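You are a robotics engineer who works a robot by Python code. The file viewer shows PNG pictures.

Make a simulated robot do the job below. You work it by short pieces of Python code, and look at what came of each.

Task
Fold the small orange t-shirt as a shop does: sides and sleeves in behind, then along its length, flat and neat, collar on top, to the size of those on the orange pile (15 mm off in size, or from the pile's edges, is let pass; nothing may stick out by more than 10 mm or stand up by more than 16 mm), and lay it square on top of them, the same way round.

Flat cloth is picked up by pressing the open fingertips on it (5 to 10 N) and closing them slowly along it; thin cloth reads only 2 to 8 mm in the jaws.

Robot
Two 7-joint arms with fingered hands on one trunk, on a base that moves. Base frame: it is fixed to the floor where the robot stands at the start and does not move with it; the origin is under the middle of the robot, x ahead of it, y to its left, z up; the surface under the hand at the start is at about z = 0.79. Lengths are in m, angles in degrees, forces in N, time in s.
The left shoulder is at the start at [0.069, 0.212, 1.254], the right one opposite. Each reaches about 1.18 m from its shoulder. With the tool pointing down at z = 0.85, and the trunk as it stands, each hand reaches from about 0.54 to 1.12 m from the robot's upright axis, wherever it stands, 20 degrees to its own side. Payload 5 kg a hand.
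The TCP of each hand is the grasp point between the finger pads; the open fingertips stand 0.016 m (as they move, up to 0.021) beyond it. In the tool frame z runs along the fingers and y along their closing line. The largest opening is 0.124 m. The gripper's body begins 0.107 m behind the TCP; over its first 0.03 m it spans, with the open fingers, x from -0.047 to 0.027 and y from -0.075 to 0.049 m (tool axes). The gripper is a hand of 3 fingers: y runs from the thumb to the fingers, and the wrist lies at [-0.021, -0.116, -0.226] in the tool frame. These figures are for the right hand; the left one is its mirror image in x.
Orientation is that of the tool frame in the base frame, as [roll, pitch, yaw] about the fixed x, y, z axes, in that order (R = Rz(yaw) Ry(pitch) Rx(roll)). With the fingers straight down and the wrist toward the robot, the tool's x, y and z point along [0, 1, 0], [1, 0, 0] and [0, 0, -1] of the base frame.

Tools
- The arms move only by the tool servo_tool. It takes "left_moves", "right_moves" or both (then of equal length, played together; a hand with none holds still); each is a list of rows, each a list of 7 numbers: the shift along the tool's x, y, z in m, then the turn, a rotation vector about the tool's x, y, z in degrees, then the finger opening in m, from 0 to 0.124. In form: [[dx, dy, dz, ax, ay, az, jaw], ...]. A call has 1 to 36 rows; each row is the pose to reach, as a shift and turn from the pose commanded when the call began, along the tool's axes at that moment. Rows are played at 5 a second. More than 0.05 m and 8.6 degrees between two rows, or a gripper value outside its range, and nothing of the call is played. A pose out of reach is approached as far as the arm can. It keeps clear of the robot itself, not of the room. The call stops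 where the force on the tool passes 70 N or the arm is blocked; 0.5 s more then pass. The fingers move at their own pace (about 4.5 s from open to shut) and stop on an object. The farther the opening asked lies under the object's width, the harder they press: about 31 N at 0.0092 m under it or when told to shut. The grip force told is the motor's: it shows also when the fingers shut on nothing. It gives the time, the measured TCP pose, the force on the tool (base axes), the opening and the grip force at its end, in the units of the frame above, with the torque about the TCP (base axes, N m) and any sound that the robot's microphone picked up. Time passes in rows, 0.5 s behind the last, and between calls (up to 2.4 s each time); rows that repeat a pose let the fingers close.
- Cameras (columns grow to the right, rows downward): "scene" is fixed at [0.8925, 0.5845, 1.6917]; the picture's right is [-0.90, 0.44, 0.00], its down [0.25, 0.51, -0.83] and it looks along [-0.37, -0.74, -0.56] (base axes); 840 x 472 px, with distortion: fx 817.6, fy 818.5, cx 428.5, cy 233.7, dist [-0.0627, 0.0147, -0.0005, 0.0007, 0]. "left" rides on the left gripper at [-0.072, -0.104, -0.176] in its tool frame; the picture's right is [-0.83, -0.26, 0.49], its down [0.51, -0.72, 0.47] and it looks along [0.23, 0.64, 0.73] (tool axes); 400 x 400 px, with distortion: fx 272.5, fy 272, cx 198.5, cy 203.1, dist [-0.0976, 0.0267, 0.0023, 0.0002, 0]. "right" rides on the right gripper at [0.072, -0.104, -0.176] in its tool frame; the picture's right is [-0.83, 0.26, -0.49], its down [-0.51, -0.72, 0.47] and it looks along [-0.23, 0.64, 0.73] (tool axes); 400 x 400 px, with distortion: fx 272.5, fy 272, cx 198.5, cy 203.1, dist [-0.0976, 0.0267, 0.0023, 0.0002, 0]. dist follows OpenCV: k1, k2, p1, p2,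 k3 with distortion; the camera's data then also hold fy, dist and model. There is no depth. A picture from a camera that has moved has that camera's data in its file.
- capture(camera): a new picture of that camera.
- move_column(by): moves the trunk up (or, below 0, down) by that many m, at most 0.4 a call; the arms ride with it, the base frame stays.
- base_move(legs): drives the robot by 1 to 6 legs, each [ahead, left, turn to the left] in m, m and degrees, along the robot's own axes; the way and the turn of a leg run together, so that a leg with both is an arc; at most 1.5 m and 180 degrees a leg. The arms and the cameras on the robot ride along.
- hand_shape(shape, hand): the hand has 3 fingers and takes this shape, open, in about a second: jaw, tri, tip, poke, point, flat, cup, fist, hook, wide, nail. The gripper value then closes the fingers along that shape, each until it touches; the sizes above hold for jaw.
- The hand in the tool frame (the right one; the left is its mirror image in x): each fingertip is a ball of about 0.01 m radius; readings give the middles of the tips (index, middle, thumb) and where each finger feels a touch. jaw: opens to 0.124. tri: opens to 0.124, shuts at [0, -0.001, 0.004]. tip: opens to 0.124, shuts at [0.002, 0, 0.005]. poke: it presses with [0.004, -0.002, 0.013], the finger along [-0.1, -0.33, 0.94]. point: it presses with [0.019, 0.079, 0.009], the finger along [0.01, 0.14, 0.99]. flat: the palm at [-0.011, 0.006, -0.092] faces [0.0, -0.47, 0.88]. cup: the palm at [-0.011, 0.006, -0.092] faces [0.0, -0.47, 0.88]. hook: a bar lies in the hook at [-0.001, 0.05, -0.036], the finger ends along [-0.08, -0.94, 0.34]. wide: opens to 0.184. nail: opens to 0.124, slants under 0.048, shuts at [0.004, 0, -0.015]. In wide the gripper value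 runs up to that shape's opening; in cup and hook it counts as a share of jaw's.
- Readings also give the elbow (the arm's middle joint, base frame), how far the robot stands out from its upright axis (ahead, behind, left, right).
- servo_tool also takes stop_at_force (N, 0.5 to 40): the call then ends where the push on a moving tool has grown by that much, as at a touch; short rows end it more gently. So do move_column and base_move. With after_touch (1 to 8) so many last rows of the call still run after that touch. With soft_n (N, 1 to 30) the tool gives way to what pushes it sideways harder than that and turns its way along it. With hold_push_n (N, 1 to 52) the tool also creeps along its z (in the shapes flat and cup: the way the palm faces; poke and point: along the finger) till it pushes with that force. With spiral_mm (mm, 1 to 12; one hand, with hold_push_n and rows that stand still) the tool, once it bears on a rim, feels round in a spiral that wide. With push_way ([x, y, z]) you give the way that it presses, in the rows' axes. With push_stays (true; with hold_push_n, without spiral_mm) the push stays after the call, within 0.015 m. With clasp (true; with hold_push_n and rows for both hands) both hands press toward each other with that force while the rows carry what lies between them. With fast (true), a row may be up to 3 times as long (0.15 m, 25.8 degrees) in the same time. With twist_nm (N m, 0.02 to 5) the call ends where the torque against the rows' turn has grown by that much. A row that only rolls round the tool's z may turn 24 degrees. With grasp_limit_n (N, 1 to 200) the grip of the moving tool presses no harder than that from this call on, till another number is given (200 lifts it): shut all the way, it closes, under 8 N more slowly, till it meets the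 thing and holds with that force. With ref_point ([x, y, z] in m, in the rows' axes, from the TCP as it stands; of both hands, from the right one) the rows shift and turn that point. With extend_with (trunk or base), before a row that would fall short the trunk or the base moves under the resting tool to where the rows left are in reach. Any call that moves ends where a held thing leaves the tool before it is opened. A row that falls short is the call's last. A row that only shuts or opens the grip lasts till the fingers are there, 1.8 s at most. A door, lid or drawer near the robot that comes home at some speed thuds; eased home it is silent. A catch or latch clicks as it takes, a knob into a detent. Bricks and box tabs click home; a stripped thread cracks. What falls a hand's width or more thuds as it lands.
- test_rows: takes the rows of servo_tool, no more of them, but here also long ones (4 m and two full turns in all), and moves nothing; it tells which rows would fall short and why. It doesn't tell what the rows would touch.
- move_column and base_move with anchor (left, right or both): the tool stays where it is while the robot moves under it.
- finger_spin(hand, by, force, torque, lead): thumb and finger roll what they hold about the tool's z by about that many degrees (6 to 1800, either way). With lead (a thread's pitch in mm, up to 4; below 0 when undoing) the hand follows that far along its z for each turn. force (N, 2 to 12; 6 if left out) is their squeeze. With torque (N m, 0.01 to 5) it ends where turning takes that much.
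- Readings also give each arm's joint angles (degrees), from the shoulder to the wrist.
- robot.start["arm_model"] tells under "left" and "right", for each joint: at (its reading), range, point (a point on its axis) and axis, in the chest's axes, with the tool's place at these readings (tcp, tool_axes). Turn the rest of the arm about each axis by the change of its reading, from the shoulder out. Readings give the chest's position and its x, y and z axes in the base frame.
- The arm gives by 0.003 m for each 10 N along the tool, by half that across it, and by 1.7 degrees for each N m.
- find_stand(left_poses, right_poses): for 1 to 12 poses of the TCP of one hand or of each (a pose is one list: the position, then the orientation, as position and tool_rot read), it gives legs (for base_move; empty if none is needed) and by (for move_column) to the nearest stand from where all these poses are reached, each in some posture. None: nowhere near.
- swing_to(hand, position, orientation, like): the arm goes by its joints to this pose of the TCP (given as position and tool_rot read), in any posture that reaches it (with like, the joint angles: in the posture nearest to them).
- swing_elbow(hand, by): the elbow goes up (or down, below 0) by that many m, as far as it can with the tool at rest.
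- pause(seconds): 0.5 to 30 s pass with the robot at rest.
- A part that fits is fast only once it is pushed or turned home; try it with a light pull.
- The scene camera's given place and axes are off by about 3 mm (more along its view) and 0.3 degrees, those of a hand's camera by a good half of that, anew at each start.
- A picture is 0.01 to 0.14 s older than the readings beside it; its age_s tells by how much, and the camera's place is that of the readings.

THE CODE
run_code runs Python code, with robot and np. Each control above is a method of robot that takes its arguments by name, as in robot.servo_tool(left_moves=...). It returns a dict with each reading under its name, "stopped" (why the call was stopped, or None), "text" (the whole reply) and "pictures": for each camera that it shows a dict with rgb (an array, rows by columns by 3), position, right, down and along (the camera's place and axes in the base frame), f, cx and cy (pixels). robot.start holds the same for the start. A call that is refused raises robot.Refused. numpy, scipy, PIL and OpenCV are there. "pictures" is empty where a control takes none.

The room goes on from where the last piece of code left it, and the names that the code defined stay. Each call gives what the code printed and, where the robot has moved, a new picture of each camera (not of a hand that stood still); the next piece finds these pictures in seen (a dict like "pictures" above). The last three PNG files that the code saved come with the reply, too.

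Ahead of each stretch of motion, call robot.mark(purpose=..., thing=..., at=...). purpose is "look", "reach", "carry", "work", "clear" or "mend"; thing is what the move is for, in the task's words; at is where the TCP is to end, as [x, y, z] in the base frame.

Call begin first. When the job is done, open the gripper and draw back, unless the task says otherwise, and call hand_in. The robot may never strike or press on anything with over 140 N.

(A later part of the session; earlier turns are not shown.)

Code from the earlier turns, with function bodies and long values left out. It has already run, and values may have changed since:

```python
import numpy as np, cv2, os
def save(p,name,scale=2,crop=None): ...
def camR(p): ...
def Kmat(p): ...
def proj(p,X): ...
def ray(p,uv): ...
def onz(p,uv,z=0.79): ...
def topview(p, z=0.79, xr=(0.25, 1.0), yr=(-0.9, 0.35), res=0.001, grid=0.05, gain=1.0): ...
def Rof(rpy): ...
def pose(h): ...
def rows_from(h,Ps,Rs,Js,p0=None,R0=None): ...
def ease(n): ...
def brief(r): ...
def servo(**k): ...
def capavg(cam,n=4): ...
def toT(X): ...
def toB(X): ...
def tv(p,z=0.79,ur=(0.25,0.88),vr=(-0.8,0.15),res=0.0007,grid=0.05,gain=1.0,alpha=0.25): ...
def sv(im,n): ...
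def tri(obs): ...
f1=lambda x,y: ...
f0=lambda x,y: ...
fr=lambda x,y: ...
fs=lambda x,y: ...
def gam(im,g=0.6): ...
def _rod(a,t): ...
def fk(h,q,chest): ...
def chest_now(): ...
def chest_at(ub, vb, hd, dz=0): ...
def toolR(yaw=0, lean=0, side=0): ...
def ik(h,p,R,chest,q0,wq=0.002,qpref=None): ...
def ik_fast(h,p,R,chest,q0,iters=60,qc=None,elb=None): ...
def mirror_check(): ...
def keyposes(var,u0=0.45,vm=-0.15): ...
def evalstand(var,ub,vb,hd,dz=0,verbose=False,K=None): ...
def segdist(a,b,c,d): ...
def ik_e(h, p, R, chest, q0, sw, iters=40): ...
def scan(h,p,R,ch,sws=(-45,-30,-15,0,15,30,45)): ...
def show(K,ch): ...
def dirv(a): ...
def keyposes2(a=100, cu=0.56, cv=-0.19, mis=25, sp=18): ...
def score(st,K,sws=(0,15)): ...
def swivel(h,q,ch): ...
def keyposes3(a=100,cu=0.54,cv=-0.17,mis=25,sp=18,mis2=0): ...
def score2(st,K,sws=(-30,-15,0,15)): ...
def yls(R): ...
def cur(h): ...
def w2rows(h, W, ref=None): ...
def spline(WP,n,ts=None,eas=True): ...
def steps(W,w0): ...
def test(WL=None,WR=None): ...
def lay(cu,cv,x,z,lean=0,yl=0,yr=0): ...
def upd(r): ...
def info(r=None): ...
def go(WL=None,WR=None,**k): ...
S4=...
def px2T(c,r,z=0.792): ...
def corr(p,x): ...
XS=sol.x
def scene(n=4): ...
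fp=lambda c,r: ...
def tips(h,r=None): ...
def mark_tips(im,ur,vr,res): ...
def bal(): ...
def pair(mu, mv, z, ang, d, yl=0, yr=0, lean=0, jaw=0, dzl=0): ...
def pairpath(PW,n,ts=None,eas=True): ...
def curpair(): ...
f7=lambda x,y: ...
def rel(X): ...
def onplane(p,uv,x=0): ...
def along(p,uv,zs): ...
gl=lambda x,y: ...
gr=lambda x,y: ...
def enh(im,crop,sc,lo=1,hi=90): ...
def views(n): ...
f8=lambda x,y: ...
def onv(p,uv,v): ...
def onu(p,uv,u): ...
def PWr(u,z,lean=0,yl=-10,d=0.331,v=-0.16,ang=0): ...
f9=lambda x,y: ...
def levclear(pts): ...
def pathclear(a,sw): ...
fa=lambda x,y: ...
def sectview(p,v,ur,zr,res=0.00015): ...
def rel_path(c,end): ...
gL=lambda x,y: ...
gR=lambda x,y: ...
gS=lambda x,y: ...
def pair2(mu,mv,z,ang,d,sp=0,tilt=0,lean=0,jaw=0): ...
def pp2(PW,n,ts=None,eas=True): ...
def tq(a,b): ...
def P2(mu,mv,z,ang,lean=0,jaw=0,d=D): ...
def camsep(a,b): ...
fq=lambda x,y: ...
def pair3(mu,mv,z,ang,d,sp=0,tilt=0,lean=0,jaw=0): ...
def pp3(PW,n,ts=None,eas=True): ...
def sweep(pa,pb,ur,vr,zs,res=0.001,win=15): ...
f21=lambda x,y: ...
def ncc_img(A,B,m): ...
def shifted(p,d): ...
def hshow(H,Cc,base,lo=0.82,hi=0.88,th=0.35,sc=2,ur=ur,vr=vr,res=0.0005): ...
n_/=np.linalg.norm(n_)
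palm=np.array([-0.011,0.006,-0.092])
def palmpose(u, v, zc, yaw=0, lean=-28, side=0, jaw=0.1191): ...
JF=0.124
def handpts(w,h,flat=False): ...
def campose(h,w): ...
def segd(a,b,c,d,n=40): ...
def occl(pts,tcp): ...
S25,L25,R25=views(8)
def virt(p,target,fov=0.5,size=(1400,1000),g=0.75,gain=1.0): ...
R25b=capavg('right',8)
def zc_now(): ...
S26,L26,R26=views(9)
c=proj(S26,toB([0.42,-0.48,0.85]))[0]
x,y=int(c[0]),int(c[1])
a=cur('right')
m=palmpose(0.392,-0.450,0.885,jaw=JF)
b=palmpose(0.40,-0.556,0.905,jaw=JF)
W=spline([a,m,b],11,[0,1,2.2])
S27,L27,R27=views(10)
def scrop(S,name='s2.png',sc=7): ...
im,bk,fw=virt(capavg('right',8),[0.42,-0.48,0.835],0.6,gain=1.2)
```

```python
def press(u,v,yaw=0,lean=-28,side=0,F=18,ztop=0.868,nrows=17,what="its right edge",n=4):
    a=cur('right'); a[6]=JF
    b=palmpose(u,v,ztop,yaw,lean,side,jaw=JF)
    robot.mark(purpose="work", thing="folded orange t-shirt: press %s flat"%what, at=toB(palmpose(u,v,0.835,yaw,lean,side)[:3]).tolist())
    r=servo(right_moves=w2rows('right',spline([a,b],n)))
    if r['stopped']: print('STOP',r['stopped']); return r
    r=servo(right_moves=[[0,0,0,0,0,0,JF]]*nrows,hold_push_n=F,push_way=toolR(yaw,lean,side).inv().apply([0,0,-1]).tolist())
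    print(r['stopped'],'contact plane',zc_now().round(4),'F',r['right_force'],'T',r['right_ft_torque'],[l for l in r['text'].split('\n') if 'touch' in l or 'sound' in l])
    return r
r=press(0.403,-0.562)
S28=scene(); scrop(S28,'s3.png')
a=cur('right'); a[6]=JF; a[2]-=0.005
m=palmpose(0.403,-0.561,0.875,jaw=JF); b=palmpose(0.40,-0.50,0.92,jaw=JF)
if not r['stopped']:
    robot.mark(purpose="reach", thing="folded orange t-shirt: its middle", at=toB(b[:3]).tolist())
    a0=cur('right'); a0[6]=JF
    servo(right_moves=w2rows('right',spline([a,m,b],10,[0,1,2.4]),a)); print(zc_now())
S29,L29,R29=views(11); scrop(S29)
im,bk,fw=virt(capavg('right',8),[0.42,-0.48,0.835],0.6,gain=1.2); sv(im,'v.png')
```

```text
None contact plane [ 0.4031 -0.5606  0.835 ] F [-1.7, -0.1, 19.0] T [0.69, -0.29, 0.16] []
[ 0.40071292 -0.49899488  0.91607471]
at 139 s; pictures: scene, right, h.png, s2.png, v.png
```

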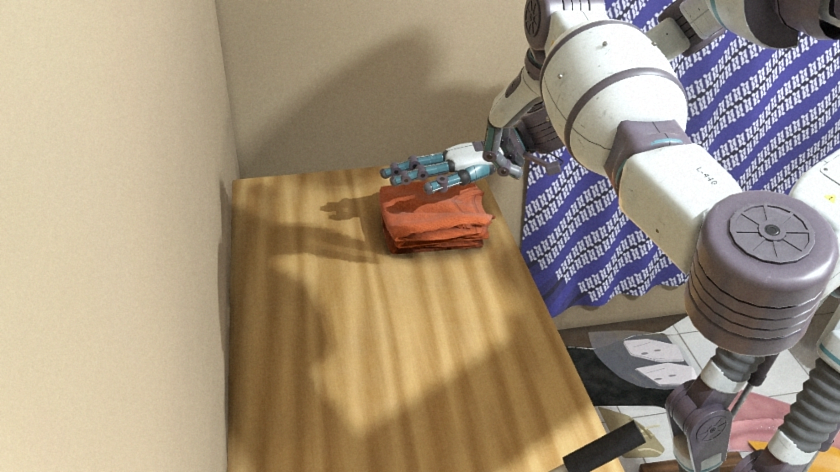

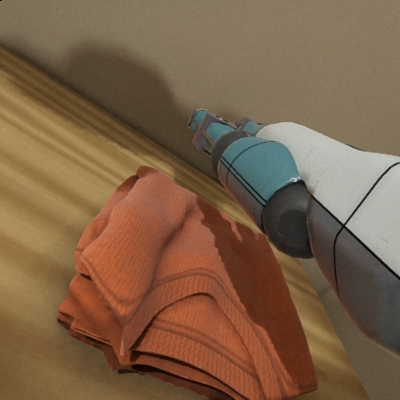

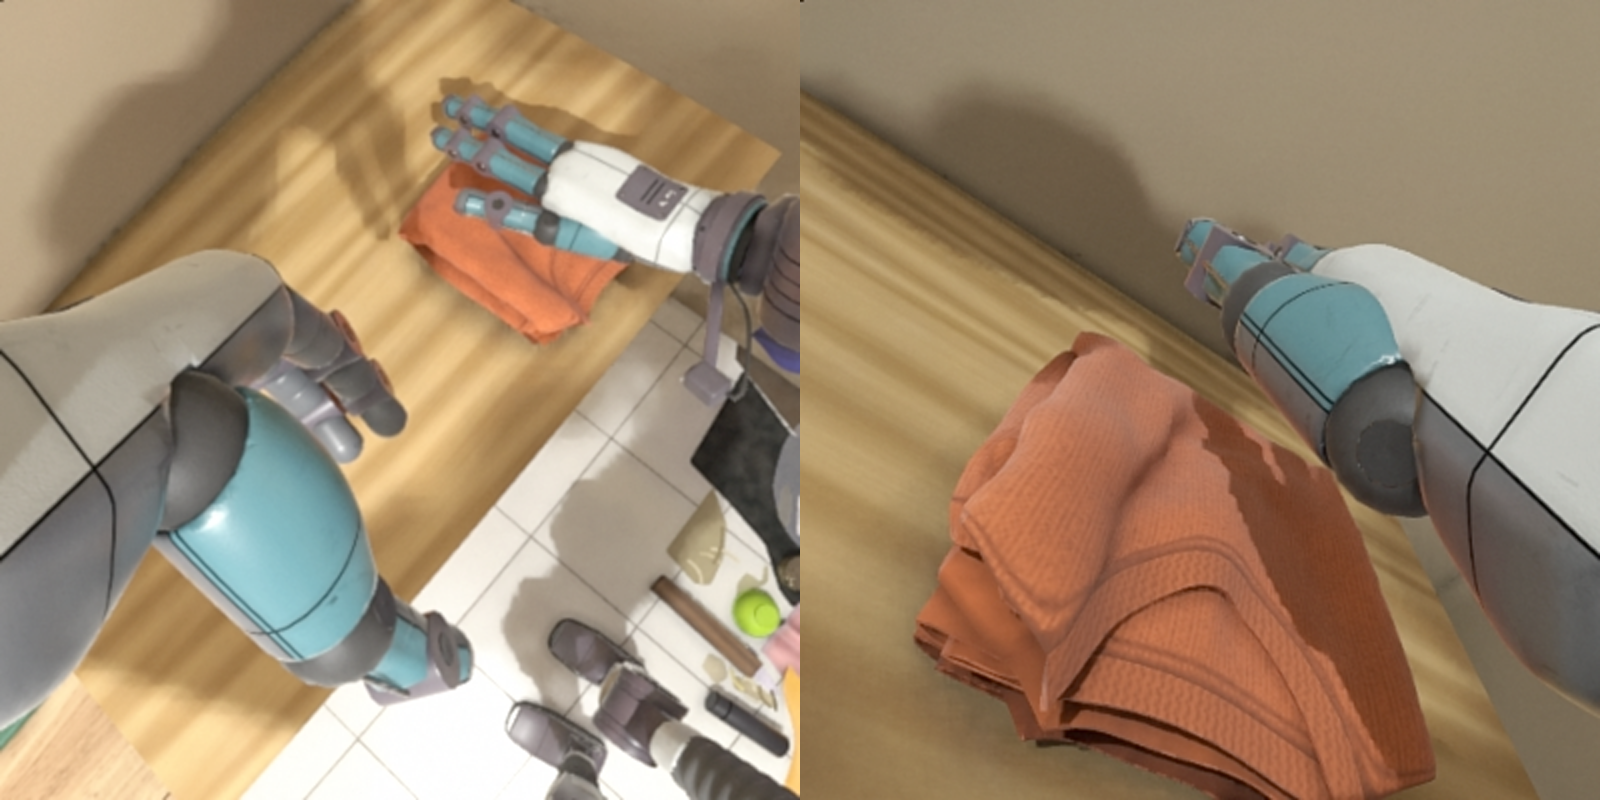

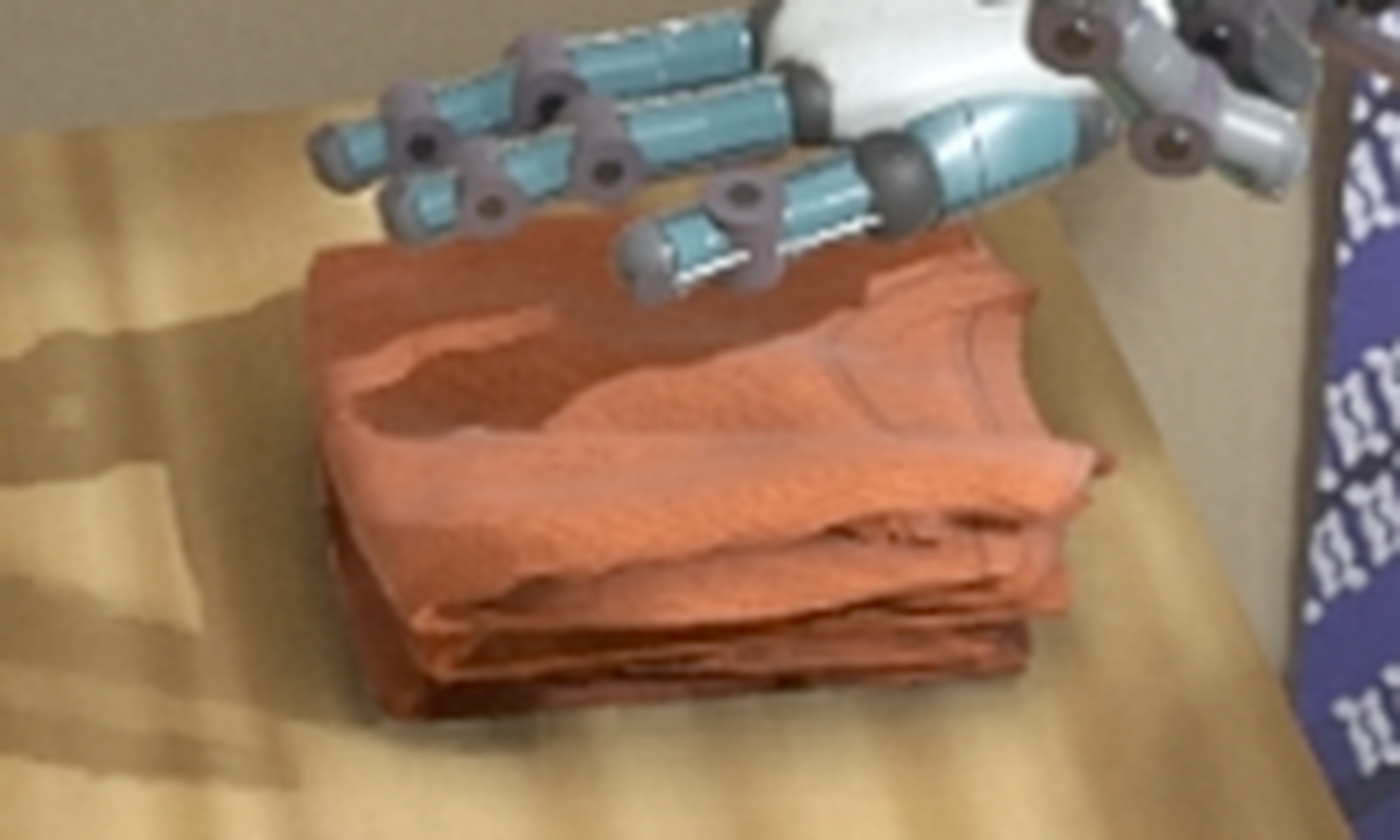

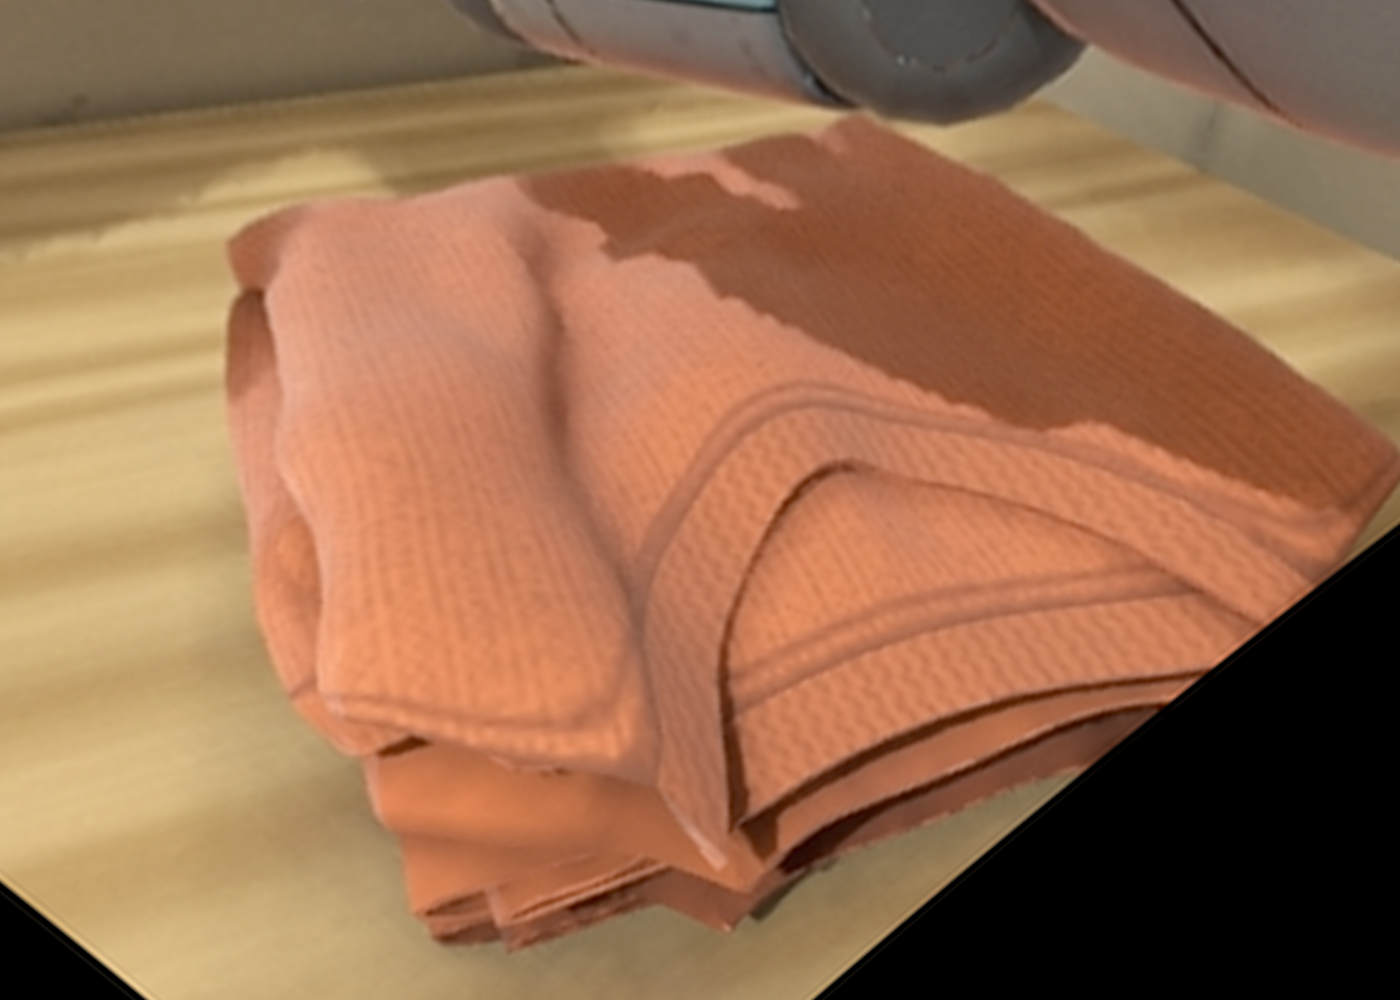

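```python
R29b=capavg('right',8)
ur_=(0.33,0.57); vr_=(-0.60,-0.39)
H,Cc=sweep(R27,R29b,ur_,vr_,np.arange(0.815,0.885,0.001),res=0.0005,win=24)
base=gam(tv(R29b,z=0.85,ur=ur_,vr=vr_,res=0.0005,grid=0.05),0.75)
sv(hshow(H,Cc,base,ur=ur_,vr=vr_),'hm.png')
```

```text
at 139 s; pictures: hm.png
```

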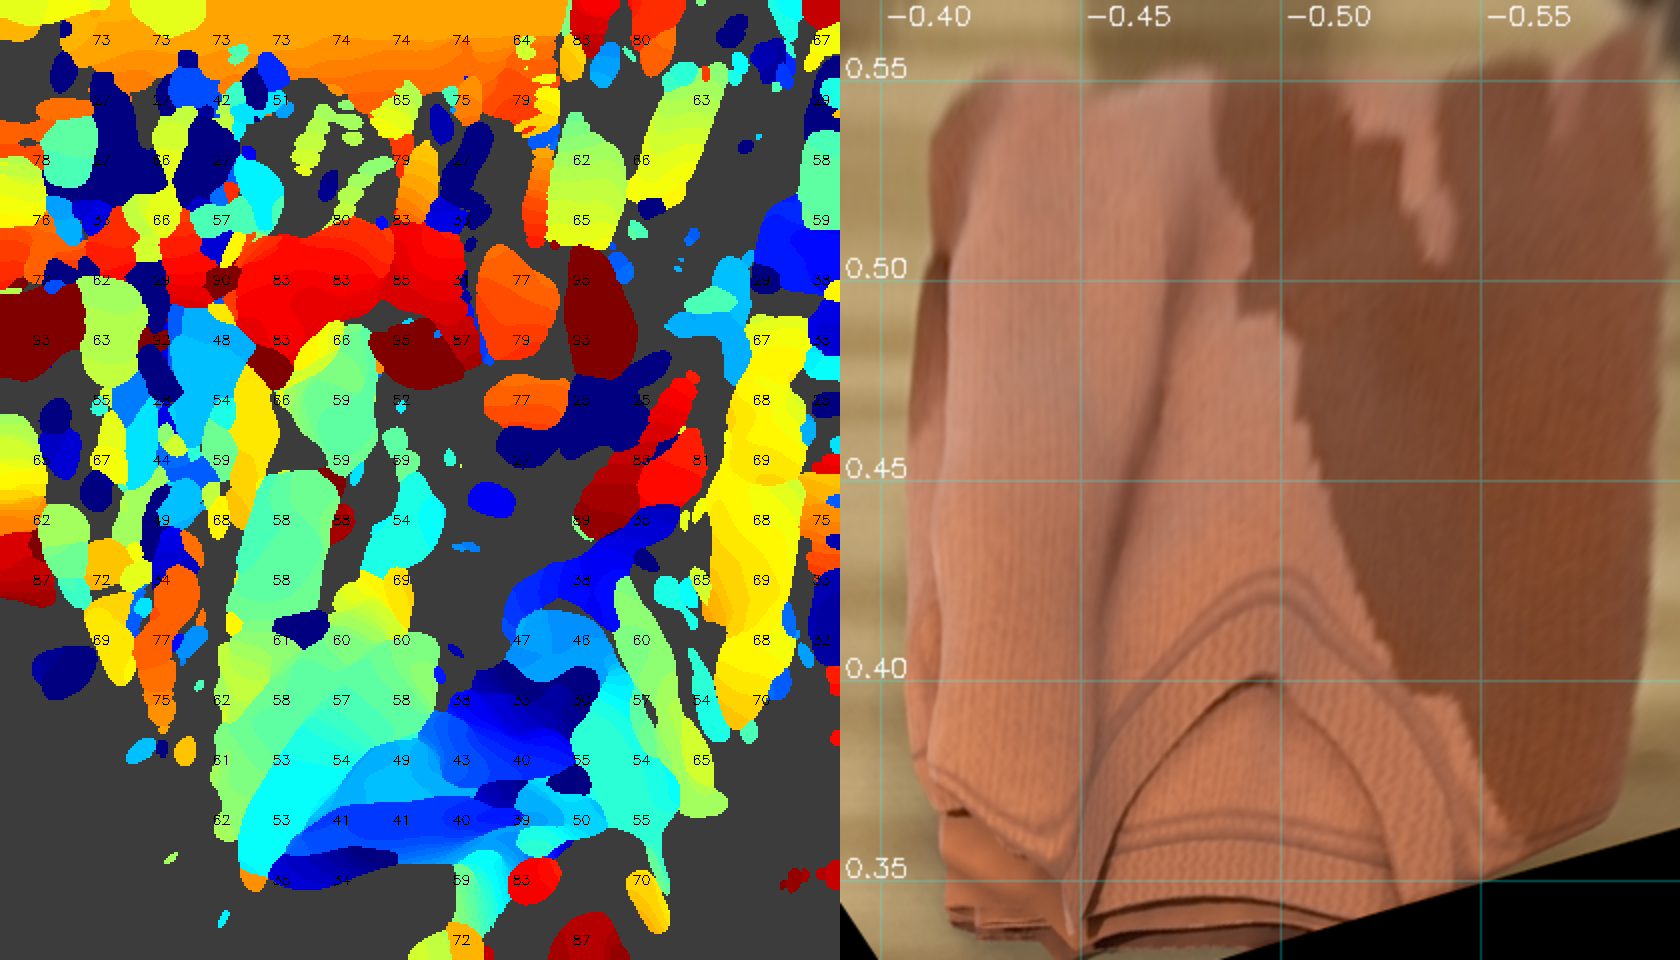

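```python
def lift_to(u,v,zc,yaw=0,lean=-28,side=0,what="",n=10,zl=0.875,purpose="reach"):
    a=cur('right'); a[6]=JF; a[2]-=0.005
    z=zc_now(); m=palmpose(z[0],z[1],zl,a[3],a[4],a[5],jaw=JF); b=palmpose(u,v,zc,yaw,lean,side,jaw=JF)
    robot.mark(purpose=purpose, thing="folded orange t-shirt: "+what, at=toB(b[:3]).tolist())
    r=servo(right_moves=w2rows('right',spline([a,m,b],n,[0,1,2.5]),a)); print(r['stopped'],zc_now().round(4),cur('right').round(3)); return r
W=spline([np.r_[cur('right')[:6],JF],palmpose(0.406,-0.474,0.868,-15,jaw=JF)],6); t=test(WR=W)
t2=test(WR=[palmpose(0.406,-0.474,0.83,-15,jaw=JF),palmpose(0.41,-0.55,0.89,-15,jaw=JF),palmpose(0.418,-0.613,0.825,-15,jaw=JF)])
if t.startswith('every') and t2.startswith('every'):
    r=press(0.406,-0.474,yaw=-15,F=20,what="the ridge along its left edge",n=6,nrows=16)
    S30=scene(); scrop(S30,'s3.png')
    if not r['stopped']: lift_to(0.418,-0.612,0.895,yaw=-15,what="its right edge",n=12)
S31,L31,R31=views(12); scrop(S31)
R31=capavg('right',8); im,bk,fw=virt(R31,[0.42,-0.49,0.835],0.7,gain=1.2); sv(im,'v.png')
```

```text
every row is in reach
right fingertips at the last pose, as now bent (base frame): [[0.388, -0.608, 0.881], [0.384, -0.641, 0.882], [0.357, -0.549, 0.883]]
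every row is in reach
right fingertips at the last pose, as now bent (base frame): [[0.363, -0.745, 0.838], [0.359, -0.778, 0.838], [0.331, -0.686, 0.839]]
None contact plane [ 0.4061 -0.4691  0.836 ] F [2.2, 8.1, 20.7] T [0.15, 0.19, 0.06] []
None [ 0.4175 -0.6171  0.8917] [  0.457  -0.616   0.823 -15.    -28.4     0.      0.   ]
at 148 s; pictures: scene, right, h.png, s2.png, v.png
```

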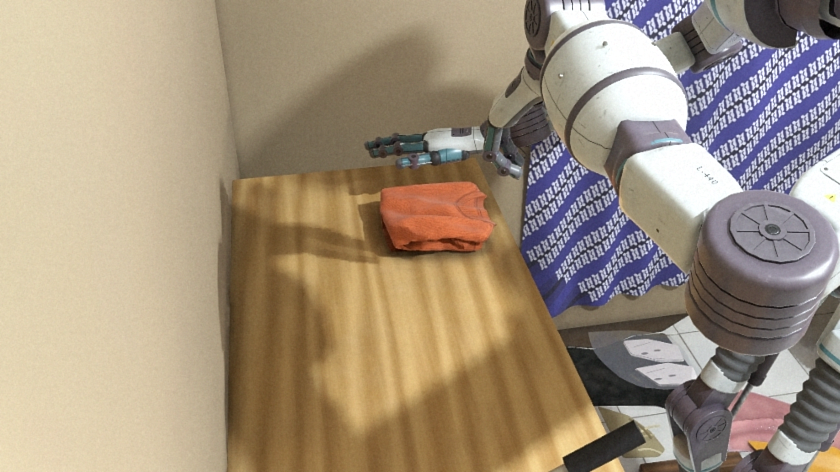

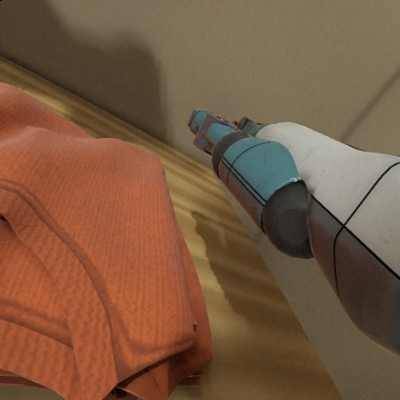

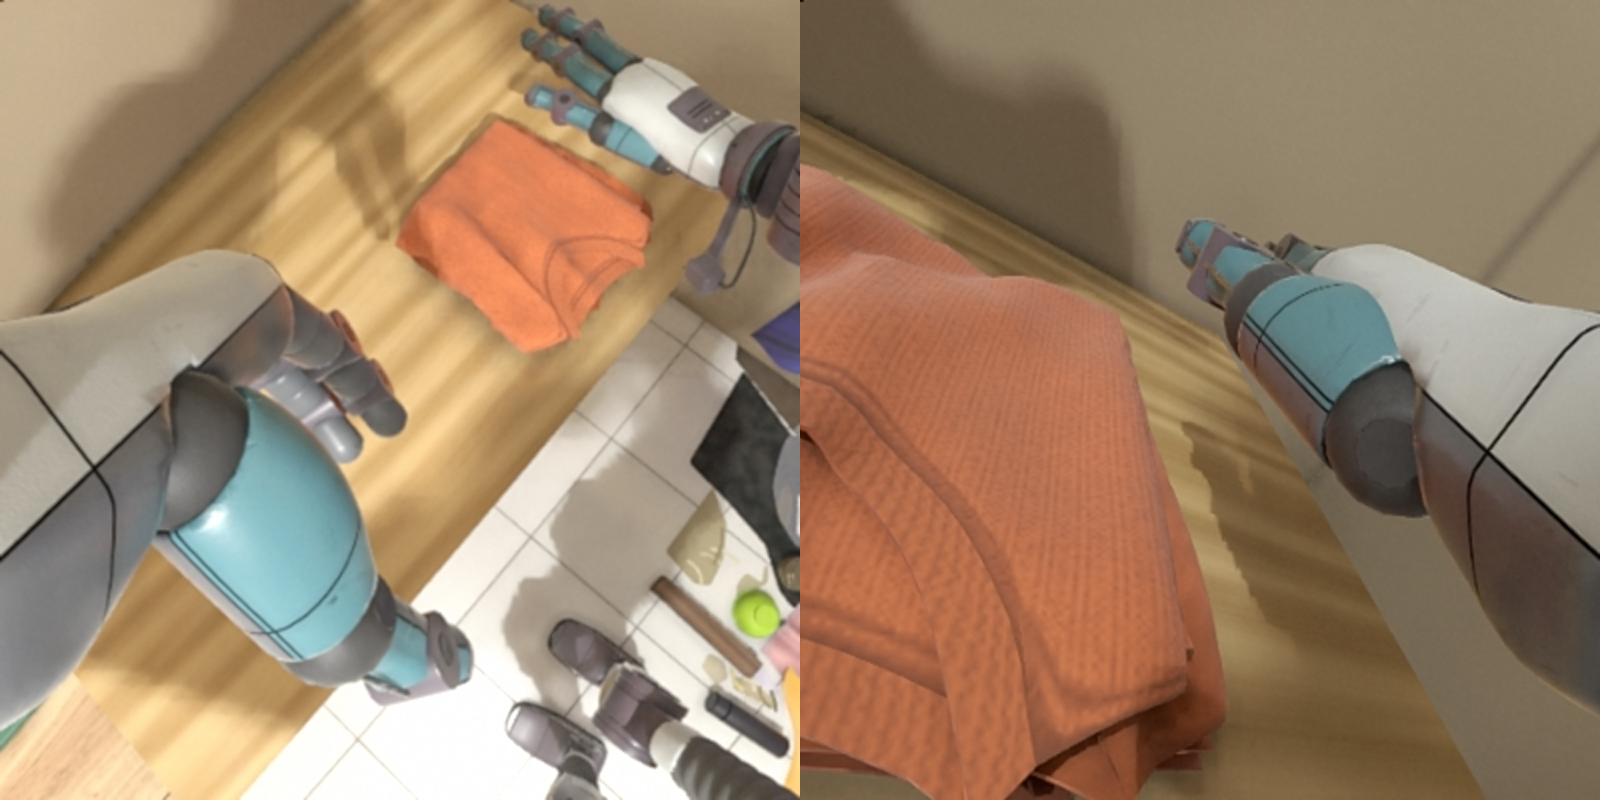

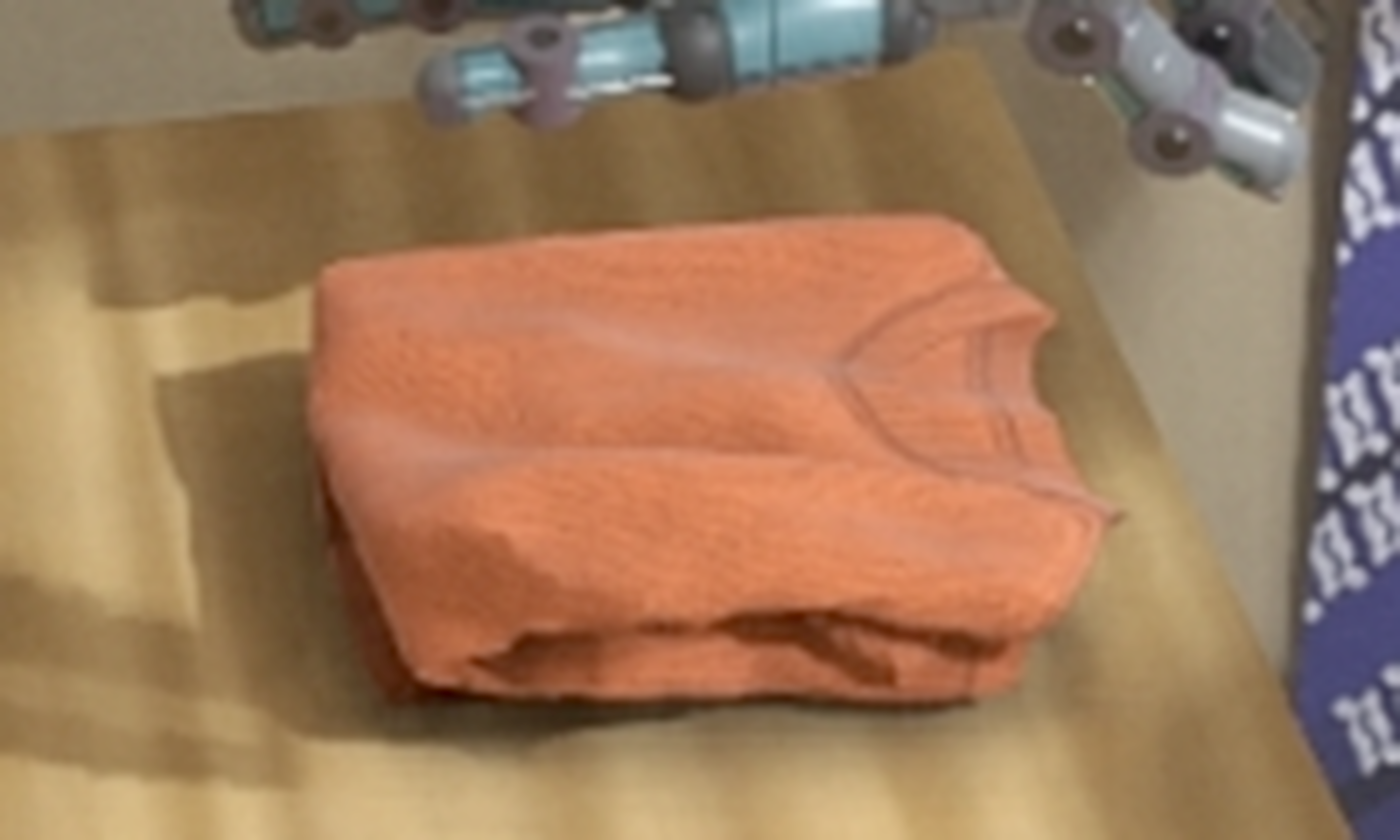

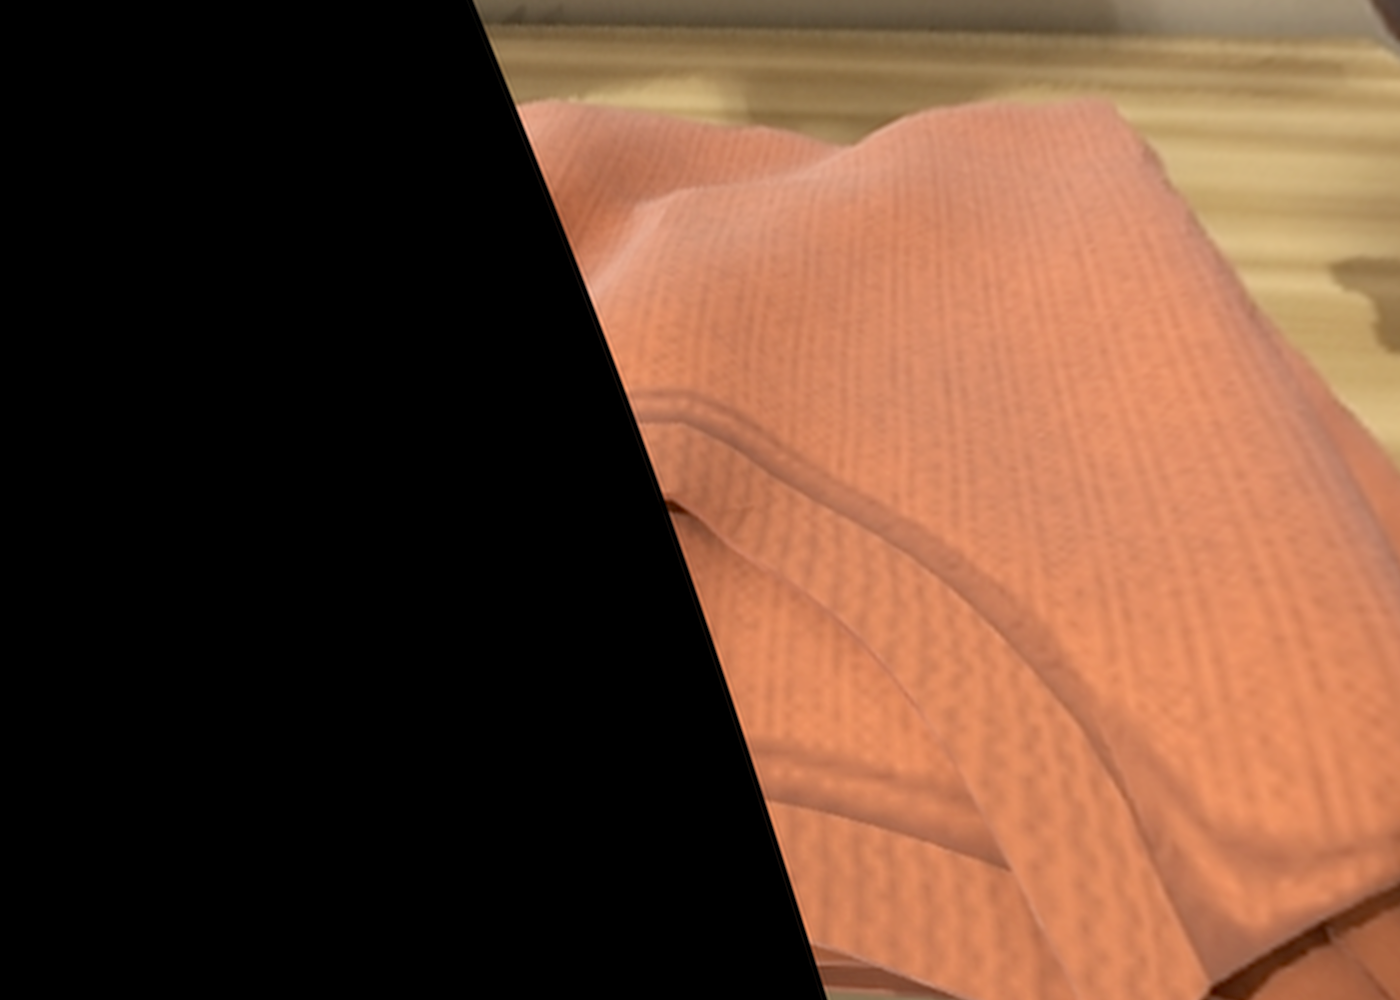

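```python
L31=capavg('left',10); S31=scene(10)
print(toT(L31['position']))
ims=[]
for p in (L25,L27,L31):
    ims.append(gam(tv(p,z=0.84,ur=(0.31,0.59),vr=(-0.62,-0.36),res=0.00045,grid=0.05),0.9))
sv(np.hstack(ims),'a.png')
ims=[gam(cv2.resize(p['rgb'][45:185,190:340],None,fx=6,fy=6,interpolation=cv2.INTER_LANCZOS4),1.0) for p in (L27,L31)]
sv(np.hstack(ims),'b.png')
scrop(S30,'s3.png')
```

```text
[ 0.30410389 -0.23539166  1.3148    ]
at 148 s; pictures: a.png, b.png, s3.png
```

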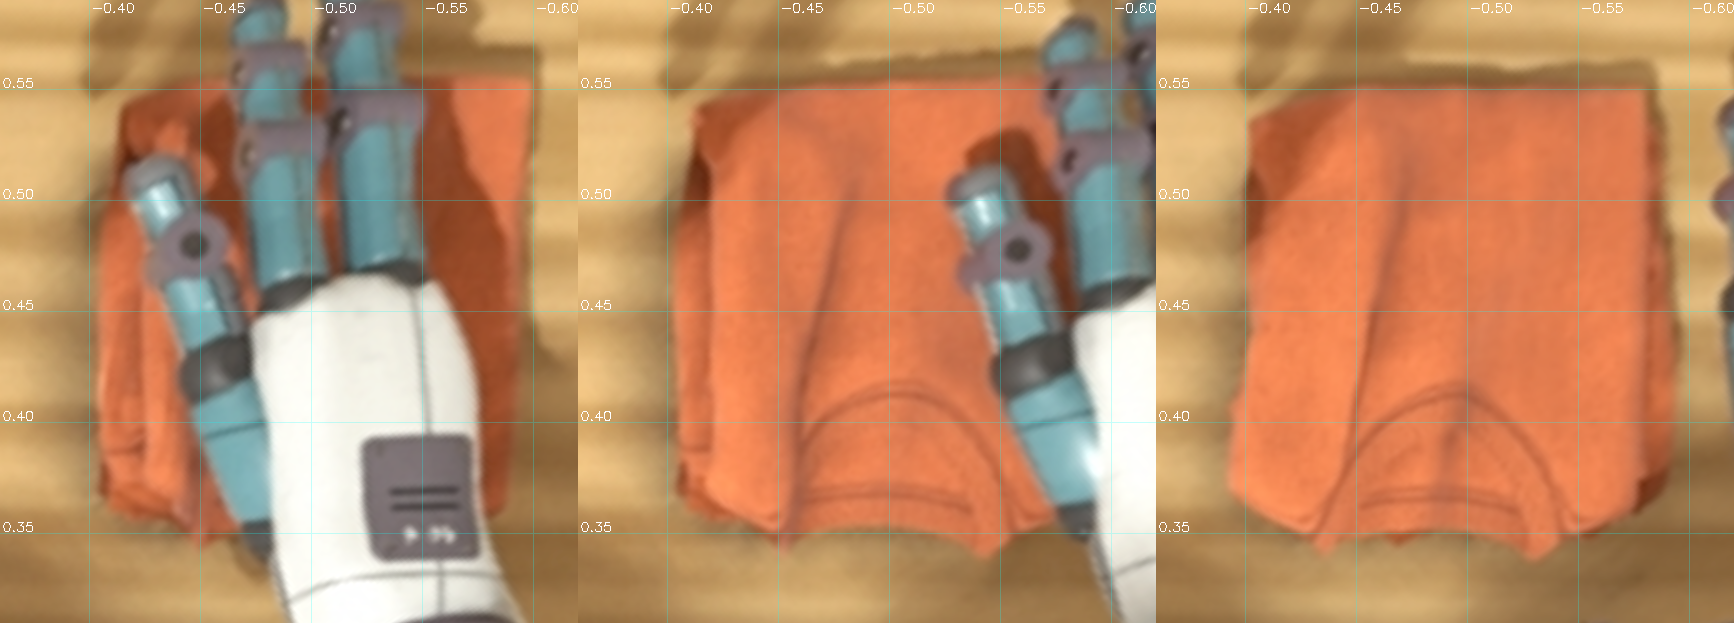

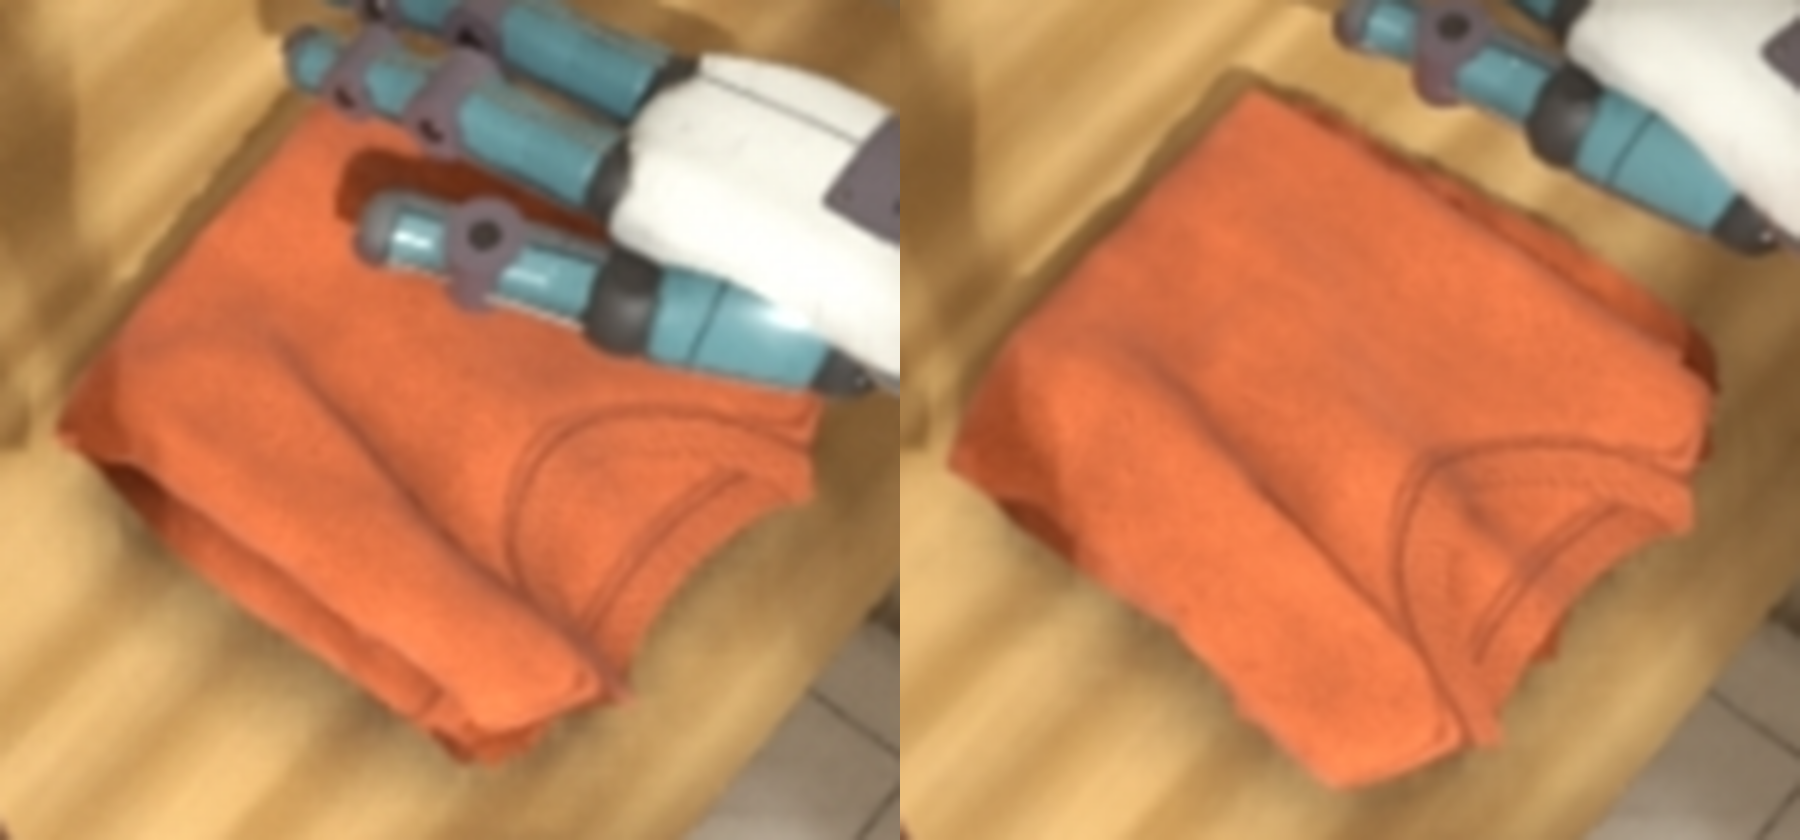

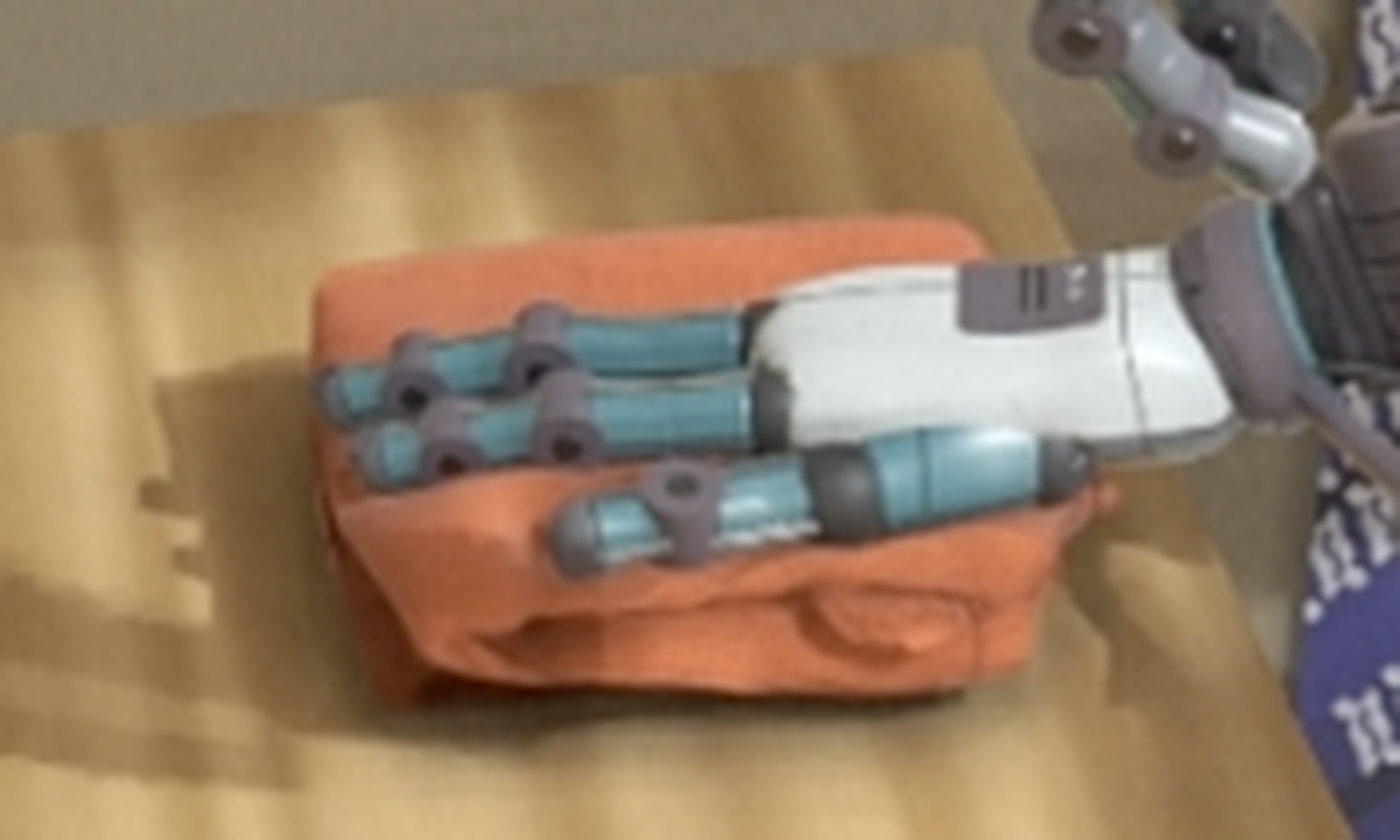

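```python
def sc_(S,sc=8,box=(372,172,502,262),g=0.6): 
    im=gam(cv2.resize(S['rgb'][box[1]:box[3],box[0]:box[2]],None,fx=sc,fy=sc,interpolation=cv2.INTER_LANCZOS4),g)
    return im
def draw(im,S,P,box=(372,172,502,262),sc=8,col=(0,255,255),closed=True):
    uv=(proj(S,toB(np.array(P,float)))-box[:2]+0.5)*sc-0.5
    cv2.polylines(im,[uv.round().astype(np.int32)],closed,col,1,cv2.LINE_AA); return im
S4c=corr(S4,XS)
out=[]
for S in (S4c,S27,S29,S31):
    im=sc_(S,7)
    draw(im,S,[[0.362,-0.412,0.79],[0.546,-0.412,0.79],[0.546,-0.584,0.79]],sc=7,closed=False)
    out.append(im)
sv(np.vstack([np.hstack(out[:2]),np.hstack(out[2:])]),'a.png')
```

```text
at 148 s; pictures: a.png
```

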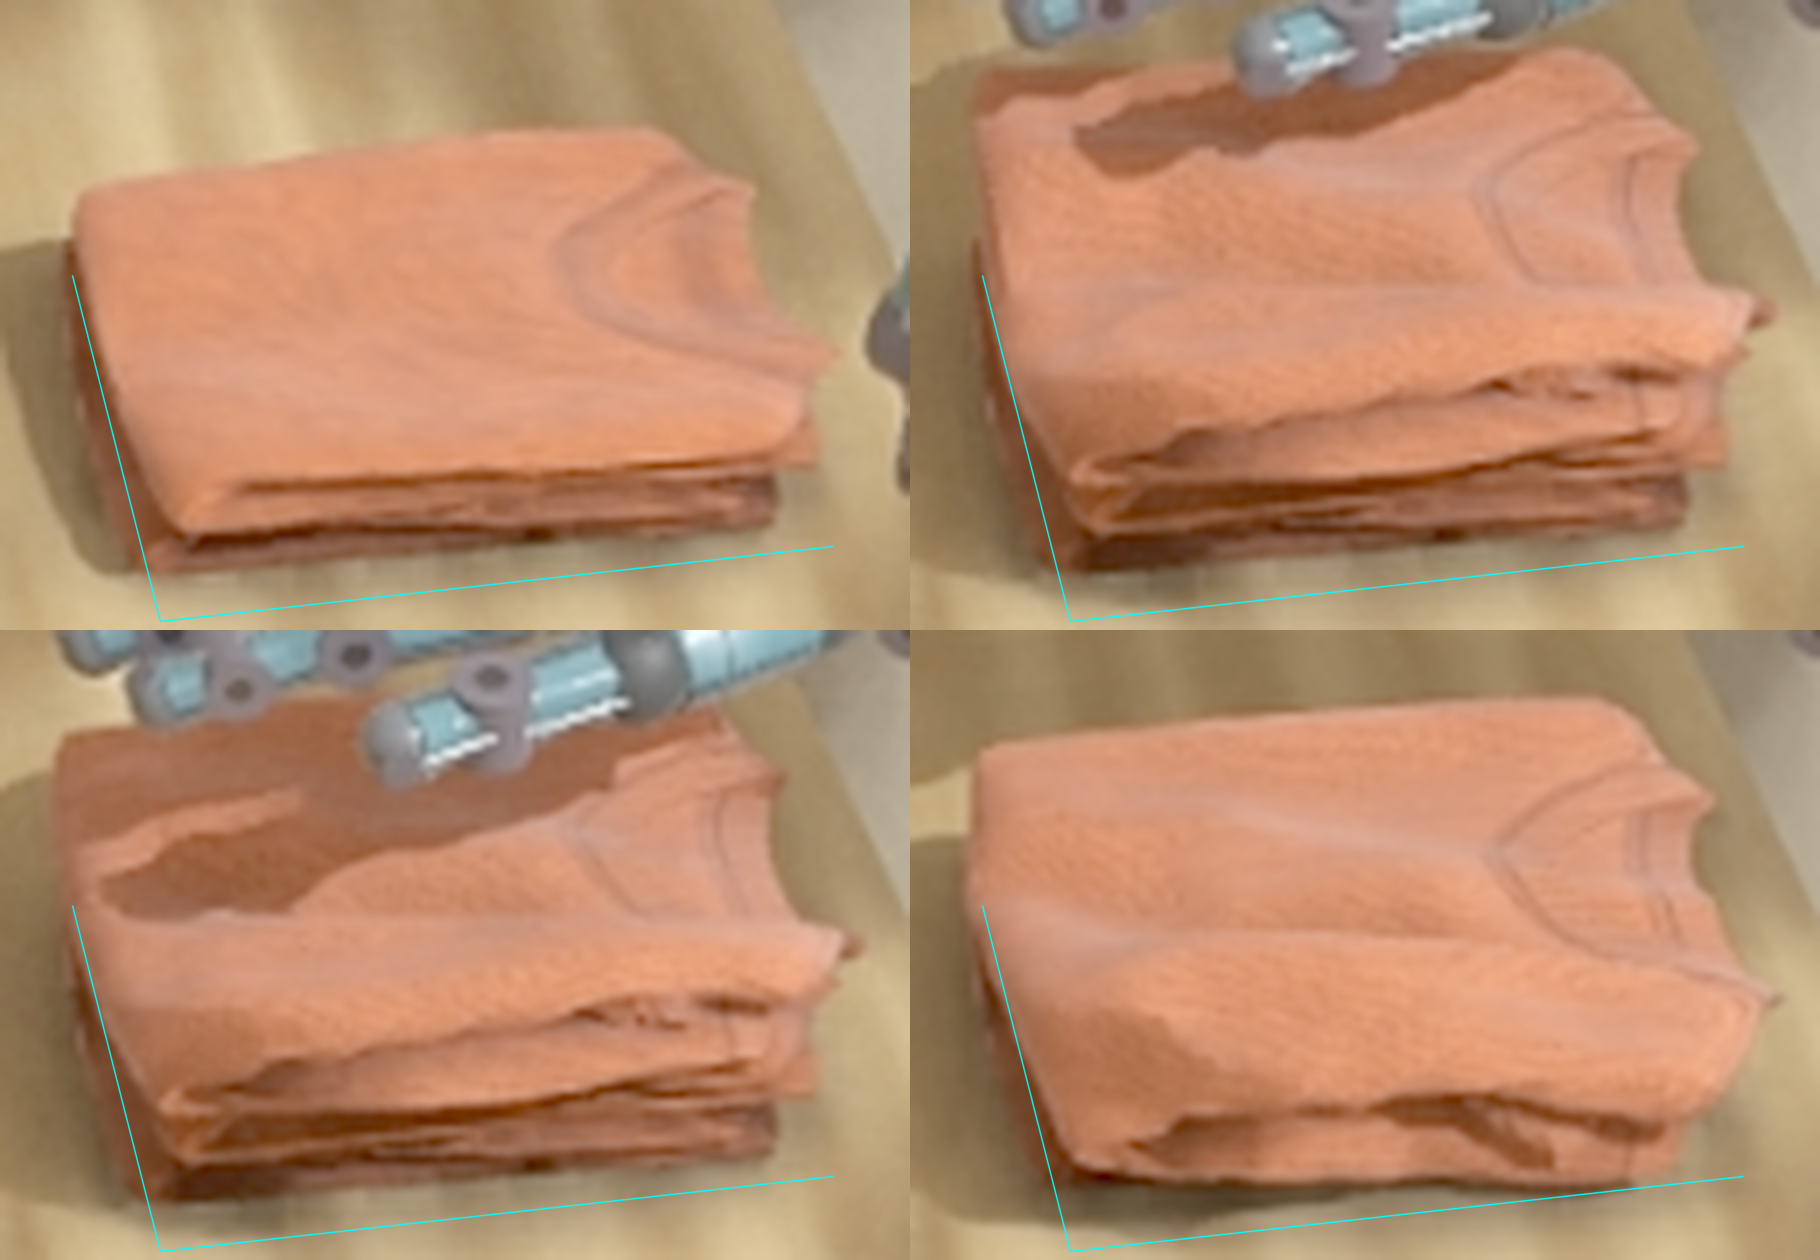

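```python
R31=capavg('right',12)
def frontview(p,u,vr,zr,res=0.0001,g=0.6,gain=1.3):
    vs=np.arange(vr[1],vr[0],-res); zs=np.arange(zr[1],zr[0],-res)
    Vv,Zz=np.meshgrid(vs,zs)
    uv=proj(p,toB(np.stack([np.full(Vv.size,u),Vv.ravel(),Zz.ravel()],1))).astype(np.float32)
    im=cv2.remap(p['rgb'],uv[:,0].reshape(Vv.shape),uv[:,1].reshape(Vv.shape),cv2.INTER_LANCZOS4)
    im=gam(np.clip(im*gain,0,255),g)
    for v in np.arange(np.ceil(vr[0]*100),vr[1]*100)/100:
        c=int((vr[1]-v)/res); cv2.line(im,(c,im.shape[0]-12),(c,im.shape[0]),(255,255,255),1); cv2.putText(im,'%.2f'%v,(c-20,im.shape[0]-16),0,0.4,(255,255,255),1)
    for z in np.arange(np.ceil(zr[0]*100),zr[1]*100)/100:
        r_=int((zr[1]-z)/res); cv2.line(im,(0,r_),(12,r_),(255,255,255),1); cv2.putText(im,'%.2f'%z,(14,r_+4),0,0.4,(255,255,255),1)
    return im
print(toT(R27['position']),toT(R31['position']),toT(R26['position']))
sv(np.vstack([frontview(p,0.362,(-0.61,-0.39),(0.78,0.875),0.00015) for p in (R27,R31)]),'a.png')
sv(np.vstack([frontview(p,0.362,(-0.61,-0.39),(0.78,0.875),0.00015,gain=2) for p in (R26,R29b)]),'b.png')
```

```text
[ 0.26441888 -0.47478228  0.9377    ] [ 0.30628087 -0.50088637  0.9286    ] [ 0.25381639 -0.36280868  0.8683    ]
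at 148 s; pictures: a.png, b.png
```

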